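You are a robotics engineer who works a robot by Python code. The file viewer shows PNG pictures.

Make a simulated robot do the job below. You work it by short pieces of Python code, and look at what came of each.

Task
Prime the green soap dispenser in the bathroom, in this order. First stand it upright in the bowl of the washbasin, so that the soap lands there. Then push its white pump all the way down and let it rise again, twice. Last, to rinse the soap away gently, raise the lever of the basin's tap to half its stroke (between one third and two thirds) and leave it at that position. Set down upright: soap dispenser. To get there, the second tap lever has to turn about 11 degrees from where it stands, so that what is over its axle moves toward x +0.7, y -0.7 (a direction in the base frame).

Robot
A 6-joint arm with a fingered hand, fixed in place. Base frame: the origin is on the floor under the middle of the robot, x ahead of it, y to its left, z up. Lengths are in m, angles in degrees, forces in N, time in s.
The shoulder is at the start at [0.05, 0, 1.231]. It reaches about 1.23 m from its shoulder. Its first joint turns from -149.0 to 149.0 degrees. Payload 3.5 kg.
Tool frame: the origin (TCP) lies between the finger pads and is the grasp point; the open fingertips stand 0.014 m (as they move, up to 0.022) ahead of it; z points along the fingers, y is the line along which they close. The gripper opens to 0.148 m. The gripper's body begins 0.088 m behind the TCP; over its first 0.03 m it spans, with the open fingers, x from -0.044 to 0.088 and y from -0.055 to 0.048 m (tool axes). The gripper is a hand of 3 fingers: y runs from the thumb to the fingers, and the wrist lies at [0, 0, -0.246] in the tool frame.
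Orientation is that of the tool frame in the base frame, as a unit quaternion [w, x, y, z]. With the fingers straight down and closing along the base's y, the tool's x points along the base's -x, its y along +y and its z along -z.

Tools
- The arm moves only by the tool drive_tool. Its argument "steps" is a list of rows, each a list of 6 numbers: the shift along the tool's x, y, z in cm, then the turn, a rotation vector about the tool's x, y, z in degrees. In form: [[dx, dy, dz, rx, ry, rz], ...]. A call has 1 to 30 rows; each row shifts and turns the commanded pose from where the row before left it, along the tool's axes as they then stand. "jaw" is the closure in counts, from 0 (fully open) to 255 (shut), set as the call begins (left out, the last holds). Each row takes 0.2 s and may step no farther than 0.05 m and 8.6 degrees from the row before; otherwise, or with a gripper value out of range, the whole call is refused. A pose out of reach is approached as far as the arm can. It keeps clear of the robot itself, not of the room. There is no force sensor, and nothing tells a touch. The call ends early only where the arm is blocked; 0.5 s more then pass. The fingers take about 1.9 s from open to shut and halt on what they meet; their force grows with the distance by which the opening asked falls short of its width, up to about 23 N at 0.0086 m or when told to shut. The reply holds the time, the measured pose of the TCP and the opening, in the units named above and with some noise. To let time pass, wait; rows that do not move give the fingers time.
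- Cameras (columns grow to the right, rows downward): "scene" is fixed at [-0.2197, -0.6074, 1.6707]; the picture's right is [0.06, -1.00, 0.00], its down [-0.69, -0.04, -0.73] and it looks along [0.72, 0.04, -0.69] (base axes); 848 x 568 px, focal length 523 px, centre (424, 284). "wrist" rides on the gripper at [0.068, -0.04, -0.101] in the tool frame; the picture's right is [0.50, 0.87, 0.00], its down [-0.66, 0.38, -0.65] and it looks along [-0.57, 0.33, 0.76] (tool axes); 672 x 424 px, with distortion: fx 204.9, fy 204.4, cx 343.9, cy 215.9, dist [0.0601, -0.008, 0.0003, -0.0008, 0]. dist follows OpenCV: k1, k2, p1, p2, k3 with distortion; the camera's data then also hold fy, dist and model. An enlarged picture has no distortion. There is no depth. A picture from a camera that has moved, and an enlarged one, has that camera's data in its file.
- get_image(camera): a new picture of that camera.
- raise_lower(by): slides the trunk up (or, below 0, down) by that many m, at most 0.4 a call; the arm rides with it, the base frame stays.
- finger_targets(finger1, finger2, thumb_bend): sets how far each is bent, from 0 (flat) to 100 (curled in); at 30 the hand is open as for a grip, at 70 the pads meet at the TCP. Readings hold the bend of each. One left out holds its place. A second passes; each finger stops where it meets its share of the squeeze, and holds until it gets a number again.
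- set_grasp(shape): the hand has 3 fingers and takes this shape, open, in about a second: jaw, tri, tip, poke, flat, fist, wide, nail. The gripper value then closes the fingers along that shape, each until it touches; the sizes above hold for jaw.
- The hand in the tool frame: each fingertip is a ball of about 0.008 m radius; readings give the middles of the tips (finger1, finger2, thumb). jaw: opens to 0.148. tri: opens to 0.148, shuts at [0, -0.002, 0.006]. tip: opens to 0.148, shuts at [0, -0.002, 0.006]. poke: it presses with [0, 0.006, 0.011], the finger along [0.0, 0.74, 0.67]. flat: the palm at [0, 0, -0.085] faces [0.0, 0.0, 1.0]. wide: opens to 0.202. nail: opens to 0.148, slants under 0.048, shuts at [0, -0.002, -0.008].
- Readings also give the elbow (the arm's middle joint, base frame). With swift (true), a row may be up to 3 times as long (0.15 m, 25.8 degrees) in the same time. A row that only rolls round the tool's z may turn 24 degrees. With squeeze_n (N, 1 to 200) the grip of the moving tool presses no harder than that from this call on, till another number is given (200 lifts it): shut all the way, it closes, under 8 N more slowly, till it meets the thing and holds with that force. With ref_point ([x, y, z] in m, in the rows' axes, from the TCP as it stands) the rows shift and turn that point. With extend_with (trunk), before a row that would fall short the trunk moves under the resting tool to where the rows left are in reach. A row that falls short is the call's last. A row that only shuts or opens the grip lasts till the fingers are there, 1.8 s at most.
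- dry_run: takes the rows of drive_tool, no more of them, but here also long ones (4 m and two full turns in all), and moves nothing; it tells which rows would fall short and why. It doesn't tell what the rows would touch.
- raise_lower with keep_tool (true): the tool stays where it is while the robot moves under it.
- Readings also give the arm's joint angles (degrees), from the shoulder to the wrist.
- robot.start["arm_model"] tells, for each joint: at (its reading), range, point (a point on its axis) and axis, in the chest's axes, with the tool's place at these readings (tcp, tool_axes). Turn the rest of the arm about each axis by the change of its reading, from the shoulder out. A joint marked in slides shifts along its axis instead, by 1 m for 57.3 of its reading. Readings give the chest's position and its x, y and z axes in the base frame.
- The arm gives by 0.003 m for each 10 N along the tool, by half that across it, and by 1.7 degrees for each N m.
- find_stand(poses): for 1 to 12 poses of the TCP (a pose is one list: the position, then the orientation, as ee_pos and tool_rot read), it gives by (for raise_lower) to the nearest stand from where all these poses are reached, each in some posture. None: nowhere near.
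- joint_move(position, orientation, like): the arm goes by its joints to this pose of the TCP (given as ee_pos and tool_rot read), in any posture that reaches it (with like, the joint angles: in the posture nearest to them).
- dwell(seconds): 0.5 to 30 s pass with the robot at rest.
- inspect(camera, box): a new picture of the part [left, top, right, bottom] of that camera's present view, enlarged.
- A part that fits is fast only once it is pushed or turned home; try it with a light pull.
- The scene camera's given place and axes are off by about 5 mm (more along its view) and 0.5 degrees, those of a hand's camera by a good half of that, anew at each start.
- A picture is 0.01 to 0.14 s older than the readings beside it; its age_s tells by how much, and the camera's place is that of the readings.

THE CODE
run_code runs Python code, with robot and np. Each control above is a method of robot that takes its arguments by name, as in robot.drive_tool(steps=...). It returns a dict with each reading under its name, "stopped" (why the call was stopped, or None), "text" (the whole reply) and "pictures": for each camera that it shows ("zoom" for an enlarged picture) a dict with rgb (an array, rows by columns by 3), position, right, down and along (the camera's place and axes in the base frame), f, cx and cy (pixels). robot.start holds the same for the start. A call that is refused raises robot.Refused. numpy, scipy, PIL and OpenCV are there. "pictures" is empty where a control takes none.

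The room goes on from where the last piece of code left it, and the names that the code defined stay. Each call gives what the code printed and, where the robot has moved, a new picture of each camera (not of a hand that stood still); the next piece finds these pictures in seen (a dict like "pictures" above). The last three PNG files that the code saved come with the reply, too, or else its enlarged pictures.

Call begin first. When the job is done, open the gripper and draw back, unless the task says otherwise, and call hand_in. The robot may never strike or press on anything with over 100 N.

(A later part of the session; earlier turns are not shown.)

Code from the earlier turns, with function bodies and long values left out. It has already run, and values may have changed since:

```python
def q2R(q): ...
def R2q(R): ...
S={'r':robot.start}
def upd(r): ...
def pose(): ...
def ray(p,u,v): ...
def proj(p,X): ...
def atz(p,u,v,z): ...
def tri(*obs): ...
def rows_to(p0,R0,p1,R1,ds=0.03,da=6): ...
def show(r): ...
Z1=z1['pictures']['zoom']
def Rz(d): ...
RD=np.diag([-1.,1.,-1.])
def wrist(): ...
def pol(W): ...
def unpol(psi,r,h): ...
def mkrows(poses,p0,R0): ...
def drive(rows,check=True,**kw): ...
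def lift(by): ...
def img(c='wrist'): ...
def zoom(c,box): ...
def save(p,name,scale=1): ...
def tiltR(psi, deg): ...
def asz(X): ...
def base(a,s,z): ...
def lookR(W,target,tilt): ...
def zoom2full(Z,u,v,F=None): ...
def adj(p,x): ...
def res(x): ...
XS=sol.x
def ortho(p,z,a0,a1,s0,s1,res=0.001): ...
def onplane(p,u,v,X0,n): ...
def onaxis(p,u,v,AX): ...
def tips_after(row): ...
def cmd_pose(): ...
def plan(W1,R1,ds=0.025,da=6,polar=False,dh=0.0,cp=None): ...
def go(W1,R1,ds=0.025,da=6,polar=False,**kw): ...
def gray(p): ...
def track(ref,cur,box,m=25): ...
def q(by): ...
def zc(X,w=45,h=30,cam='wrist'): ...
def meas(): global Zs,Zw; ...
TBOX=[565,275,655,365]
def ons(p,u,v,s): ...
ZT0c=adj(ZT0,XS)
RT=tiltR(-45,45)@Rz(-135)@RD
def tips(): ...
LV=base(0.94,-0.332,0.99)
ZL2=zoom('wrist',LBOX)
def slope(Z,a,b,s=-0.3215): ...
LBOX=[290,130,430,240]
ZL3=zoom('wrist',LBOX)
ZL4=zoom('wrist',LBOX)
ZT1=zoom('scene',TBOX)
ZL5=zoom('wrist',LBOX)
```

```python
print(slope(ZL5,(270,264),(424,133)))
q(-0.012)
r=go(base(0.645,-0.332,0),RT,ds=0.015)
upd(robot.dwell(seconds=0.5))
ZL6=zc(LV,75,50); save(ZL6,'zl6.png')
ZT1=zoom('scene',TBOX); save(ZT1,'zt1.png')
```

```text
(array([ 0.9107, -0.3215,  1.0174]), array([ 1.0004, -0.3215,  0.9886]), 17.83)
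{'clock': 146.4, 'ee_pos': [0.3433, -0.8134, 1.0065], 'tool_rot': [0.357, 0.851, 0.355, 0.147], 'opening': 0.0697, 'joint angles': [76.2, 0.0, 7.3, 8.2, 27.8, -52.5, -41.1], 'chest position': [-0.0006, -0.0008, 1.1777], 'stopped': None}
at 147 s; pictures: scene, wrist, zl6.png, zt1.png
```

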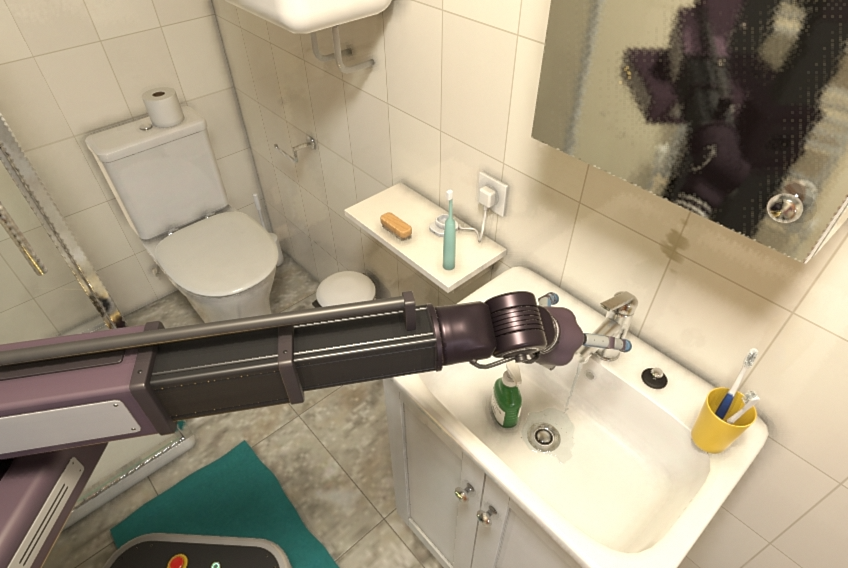

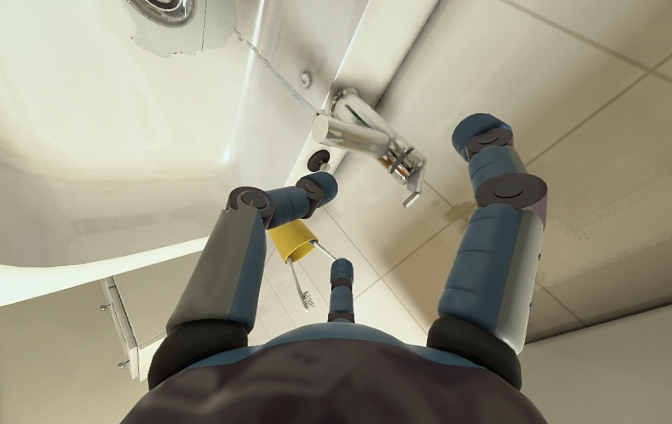

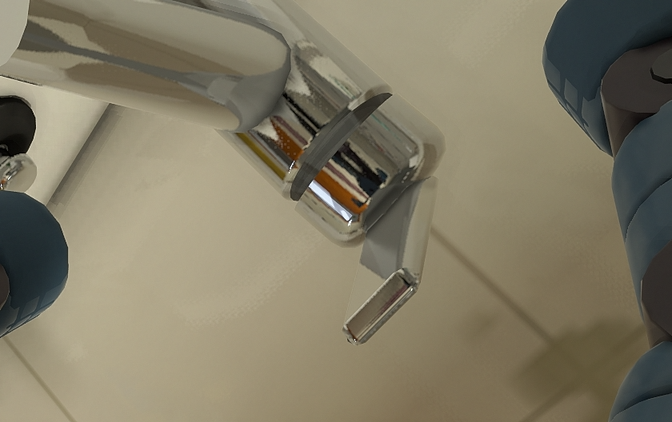

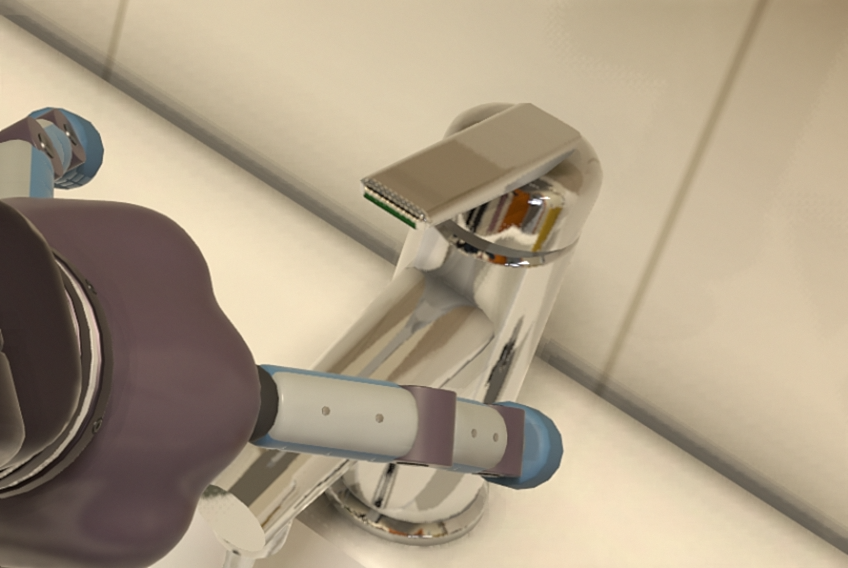

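```python
ZT1c=adj(ZT1,XS)
print('before',slope(ZT0c,(398,272),(575,138),-0.3412))
print('after ',slope(ZT1c,(428,213),(581,137),-0.3412))
X,e=tri((ZL6,380,307),(ZL5,236,311),(ZT1c,391,203)); print(asz(X),e)
lift(0.06)
r=go(unpol(-70,0.58,0),Rz(-125)@RD,ds=0.025,polar=True)
r=upd(robot.set_grasp(shape='jaw'))
r=go(unpol(-38,0.55,0),Rz(-75)@RD,ds=0.025,polar=True,jaw=0)
upd(robot.dwell(seconds=3)); print(S['r']['text'])
ZT2=zoom('scene',TBOX); save(ZT2,'zt2.png')
print('lever shift since release',track(gray(ZT1),gray(ZT2),(360,150,470,230),15))
Zf=zoom('scene',[440,280,680,480]); save(Zf,'zf.png')
Zsh=zoom('scene',[370,165,520,290]); save(Zsh,'zsh.png')
print('toothbrush',track(gray(Z1),gray(Zsh),(425,105,465,170),10),'brush',track(gray(Z1),gray(Zsh),(125,210,280,340),10))
```

```text
before (array([ 0.9008, -0.3412,  1.0057]), array([ 0.9934, -0.3412,  0.9938]), 7.35)
after  (array([ 0.9071, -0.3412,  1.0244]), array([ 0.9978, -0.3412,  0.9912]), 20.11)
[ 0.9083 -0.3305  1.0189] [0.0007, 0.0006, 0.0002]
{'clock': 152.1, 'ee_pos': [0.3435, -0.8129, 1.0659], 'tool_rot': [0.357, 0.851, 0.355, 0.147], 'opening': 0.0697, 'joint angles': [76.2, 0.0, 7.3, 8.2, 27.8, -52.5, -41.0], 'chest position': [-0.0002, -0.0009, 1.2379], 'stopped': None}
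{'clock': 155.8, 'ee_pos': [0.2493, -0.5454, 0.9918], 'tool_rot': [0.002, 0.887, 0.462, 0.0], 'opening': 0.0697, 'joint angles': [70.0, 0.0, 3.6, 4.4, 0.0, -89.8, -34.9], 'chest position': [-0.0002, -0.0009, 1.238], 'stopped': None}
{'clock': 159.2, 'ee_pos': [0.3895, -0.4509, 0.9939], 'tool_rot': [-0.001, 0.757, 0.653, -0.001], 'opening': 0.1467, 'joint angles': [52.8, 0.0, 3.1, 4.0, -0.2, -90.1, -44.4], 'chest position': [-0.0002, -0.0009, 1.238], 'stopped': None}
clock: 162.2
ee_pos: [0.3894, -0.4509, 0.9939]
tool_rot: [-0.001, 0.758, 0.653, -0.001]
opening: 0.1467
shape: jaw
bend: [30.0, 30.0, 31.0]
fingertips: [[0.071, 0.041, 0.0058], [-0.071, 0.041, 0.006], [-0.0005, -0.0824, 0.0064]]
joint angles: [52.8, 0.0, 3.1, 4.0, -0.2, -90.1, -44.4]
elbow: [0.3302, -0.3706, 1.2369]
trunk travel left (down, up): [-0.754, 0.216]
chest position: [-0.0002, -0.0008, 1.238]
chest axes: [[1.0, 0.0, 0.0], [0.0, 1.0, 0.0], [0.0, 0.0, 1.0]]
lever shift since release (-0.1, 0.0, 0.99)
toothbrush (0.0, -0.0, 0.99) brush (-0.0, 0.1, 0.98)
at 163 s; pictures: scene, wrist, zt2.png, zf.png, zsh.png
```

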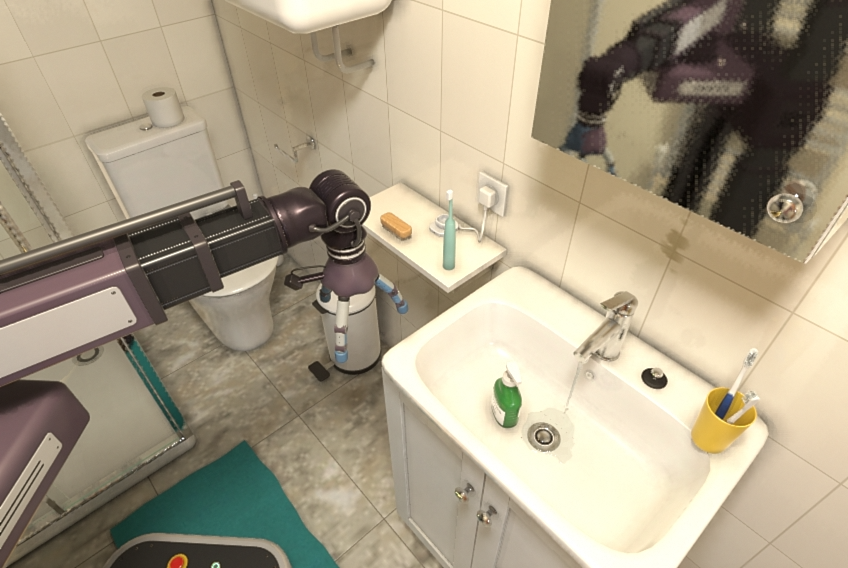

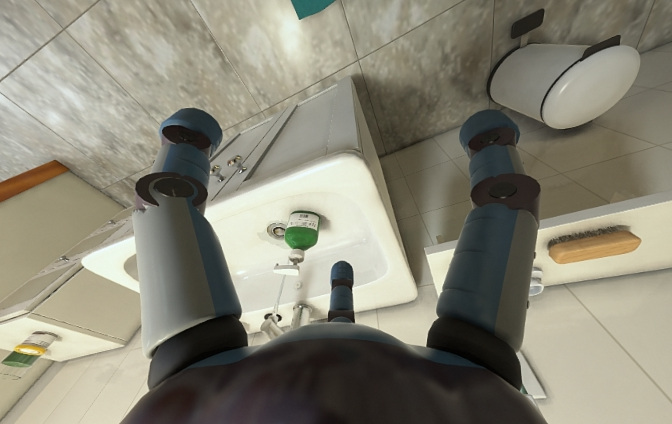

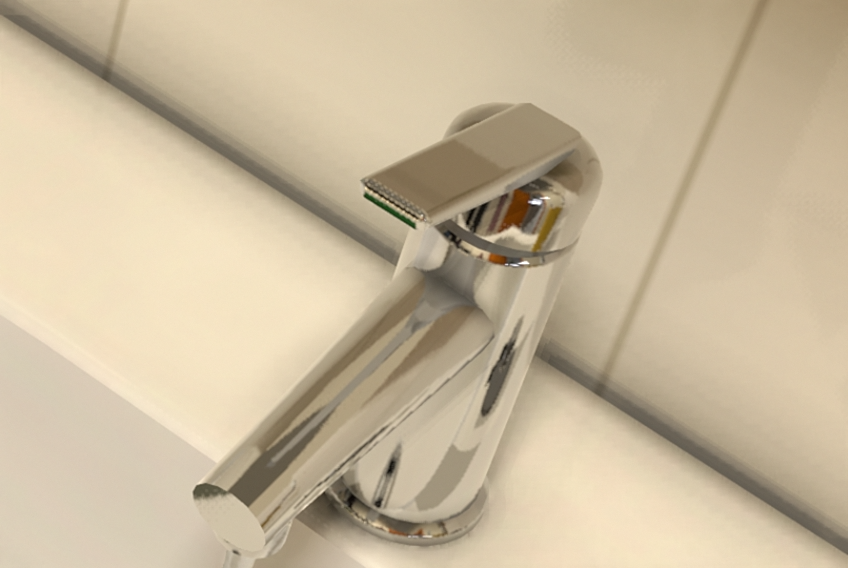

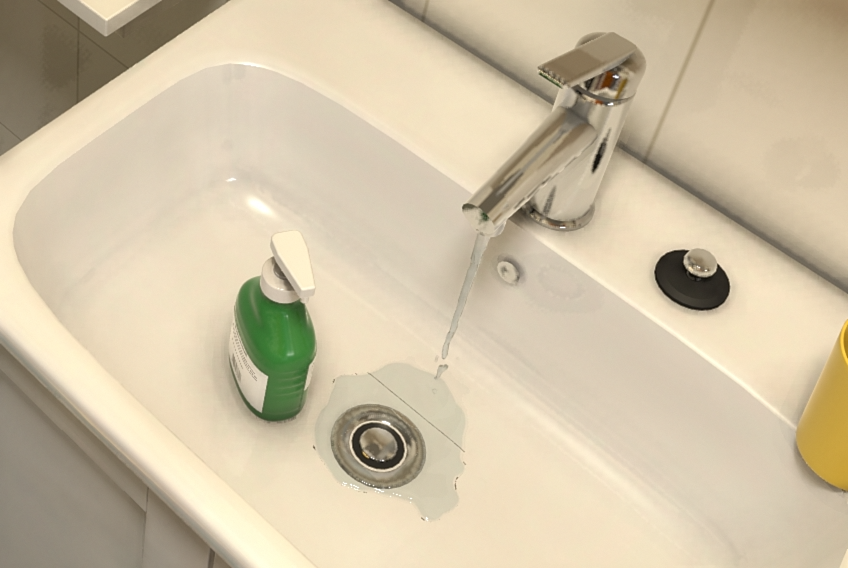

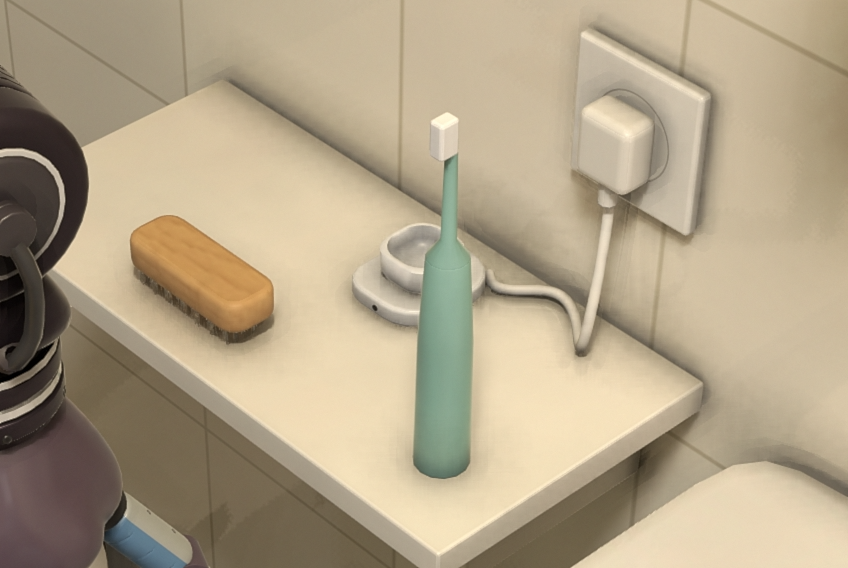

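Request:
hand_in()

```text
Handed in.
```

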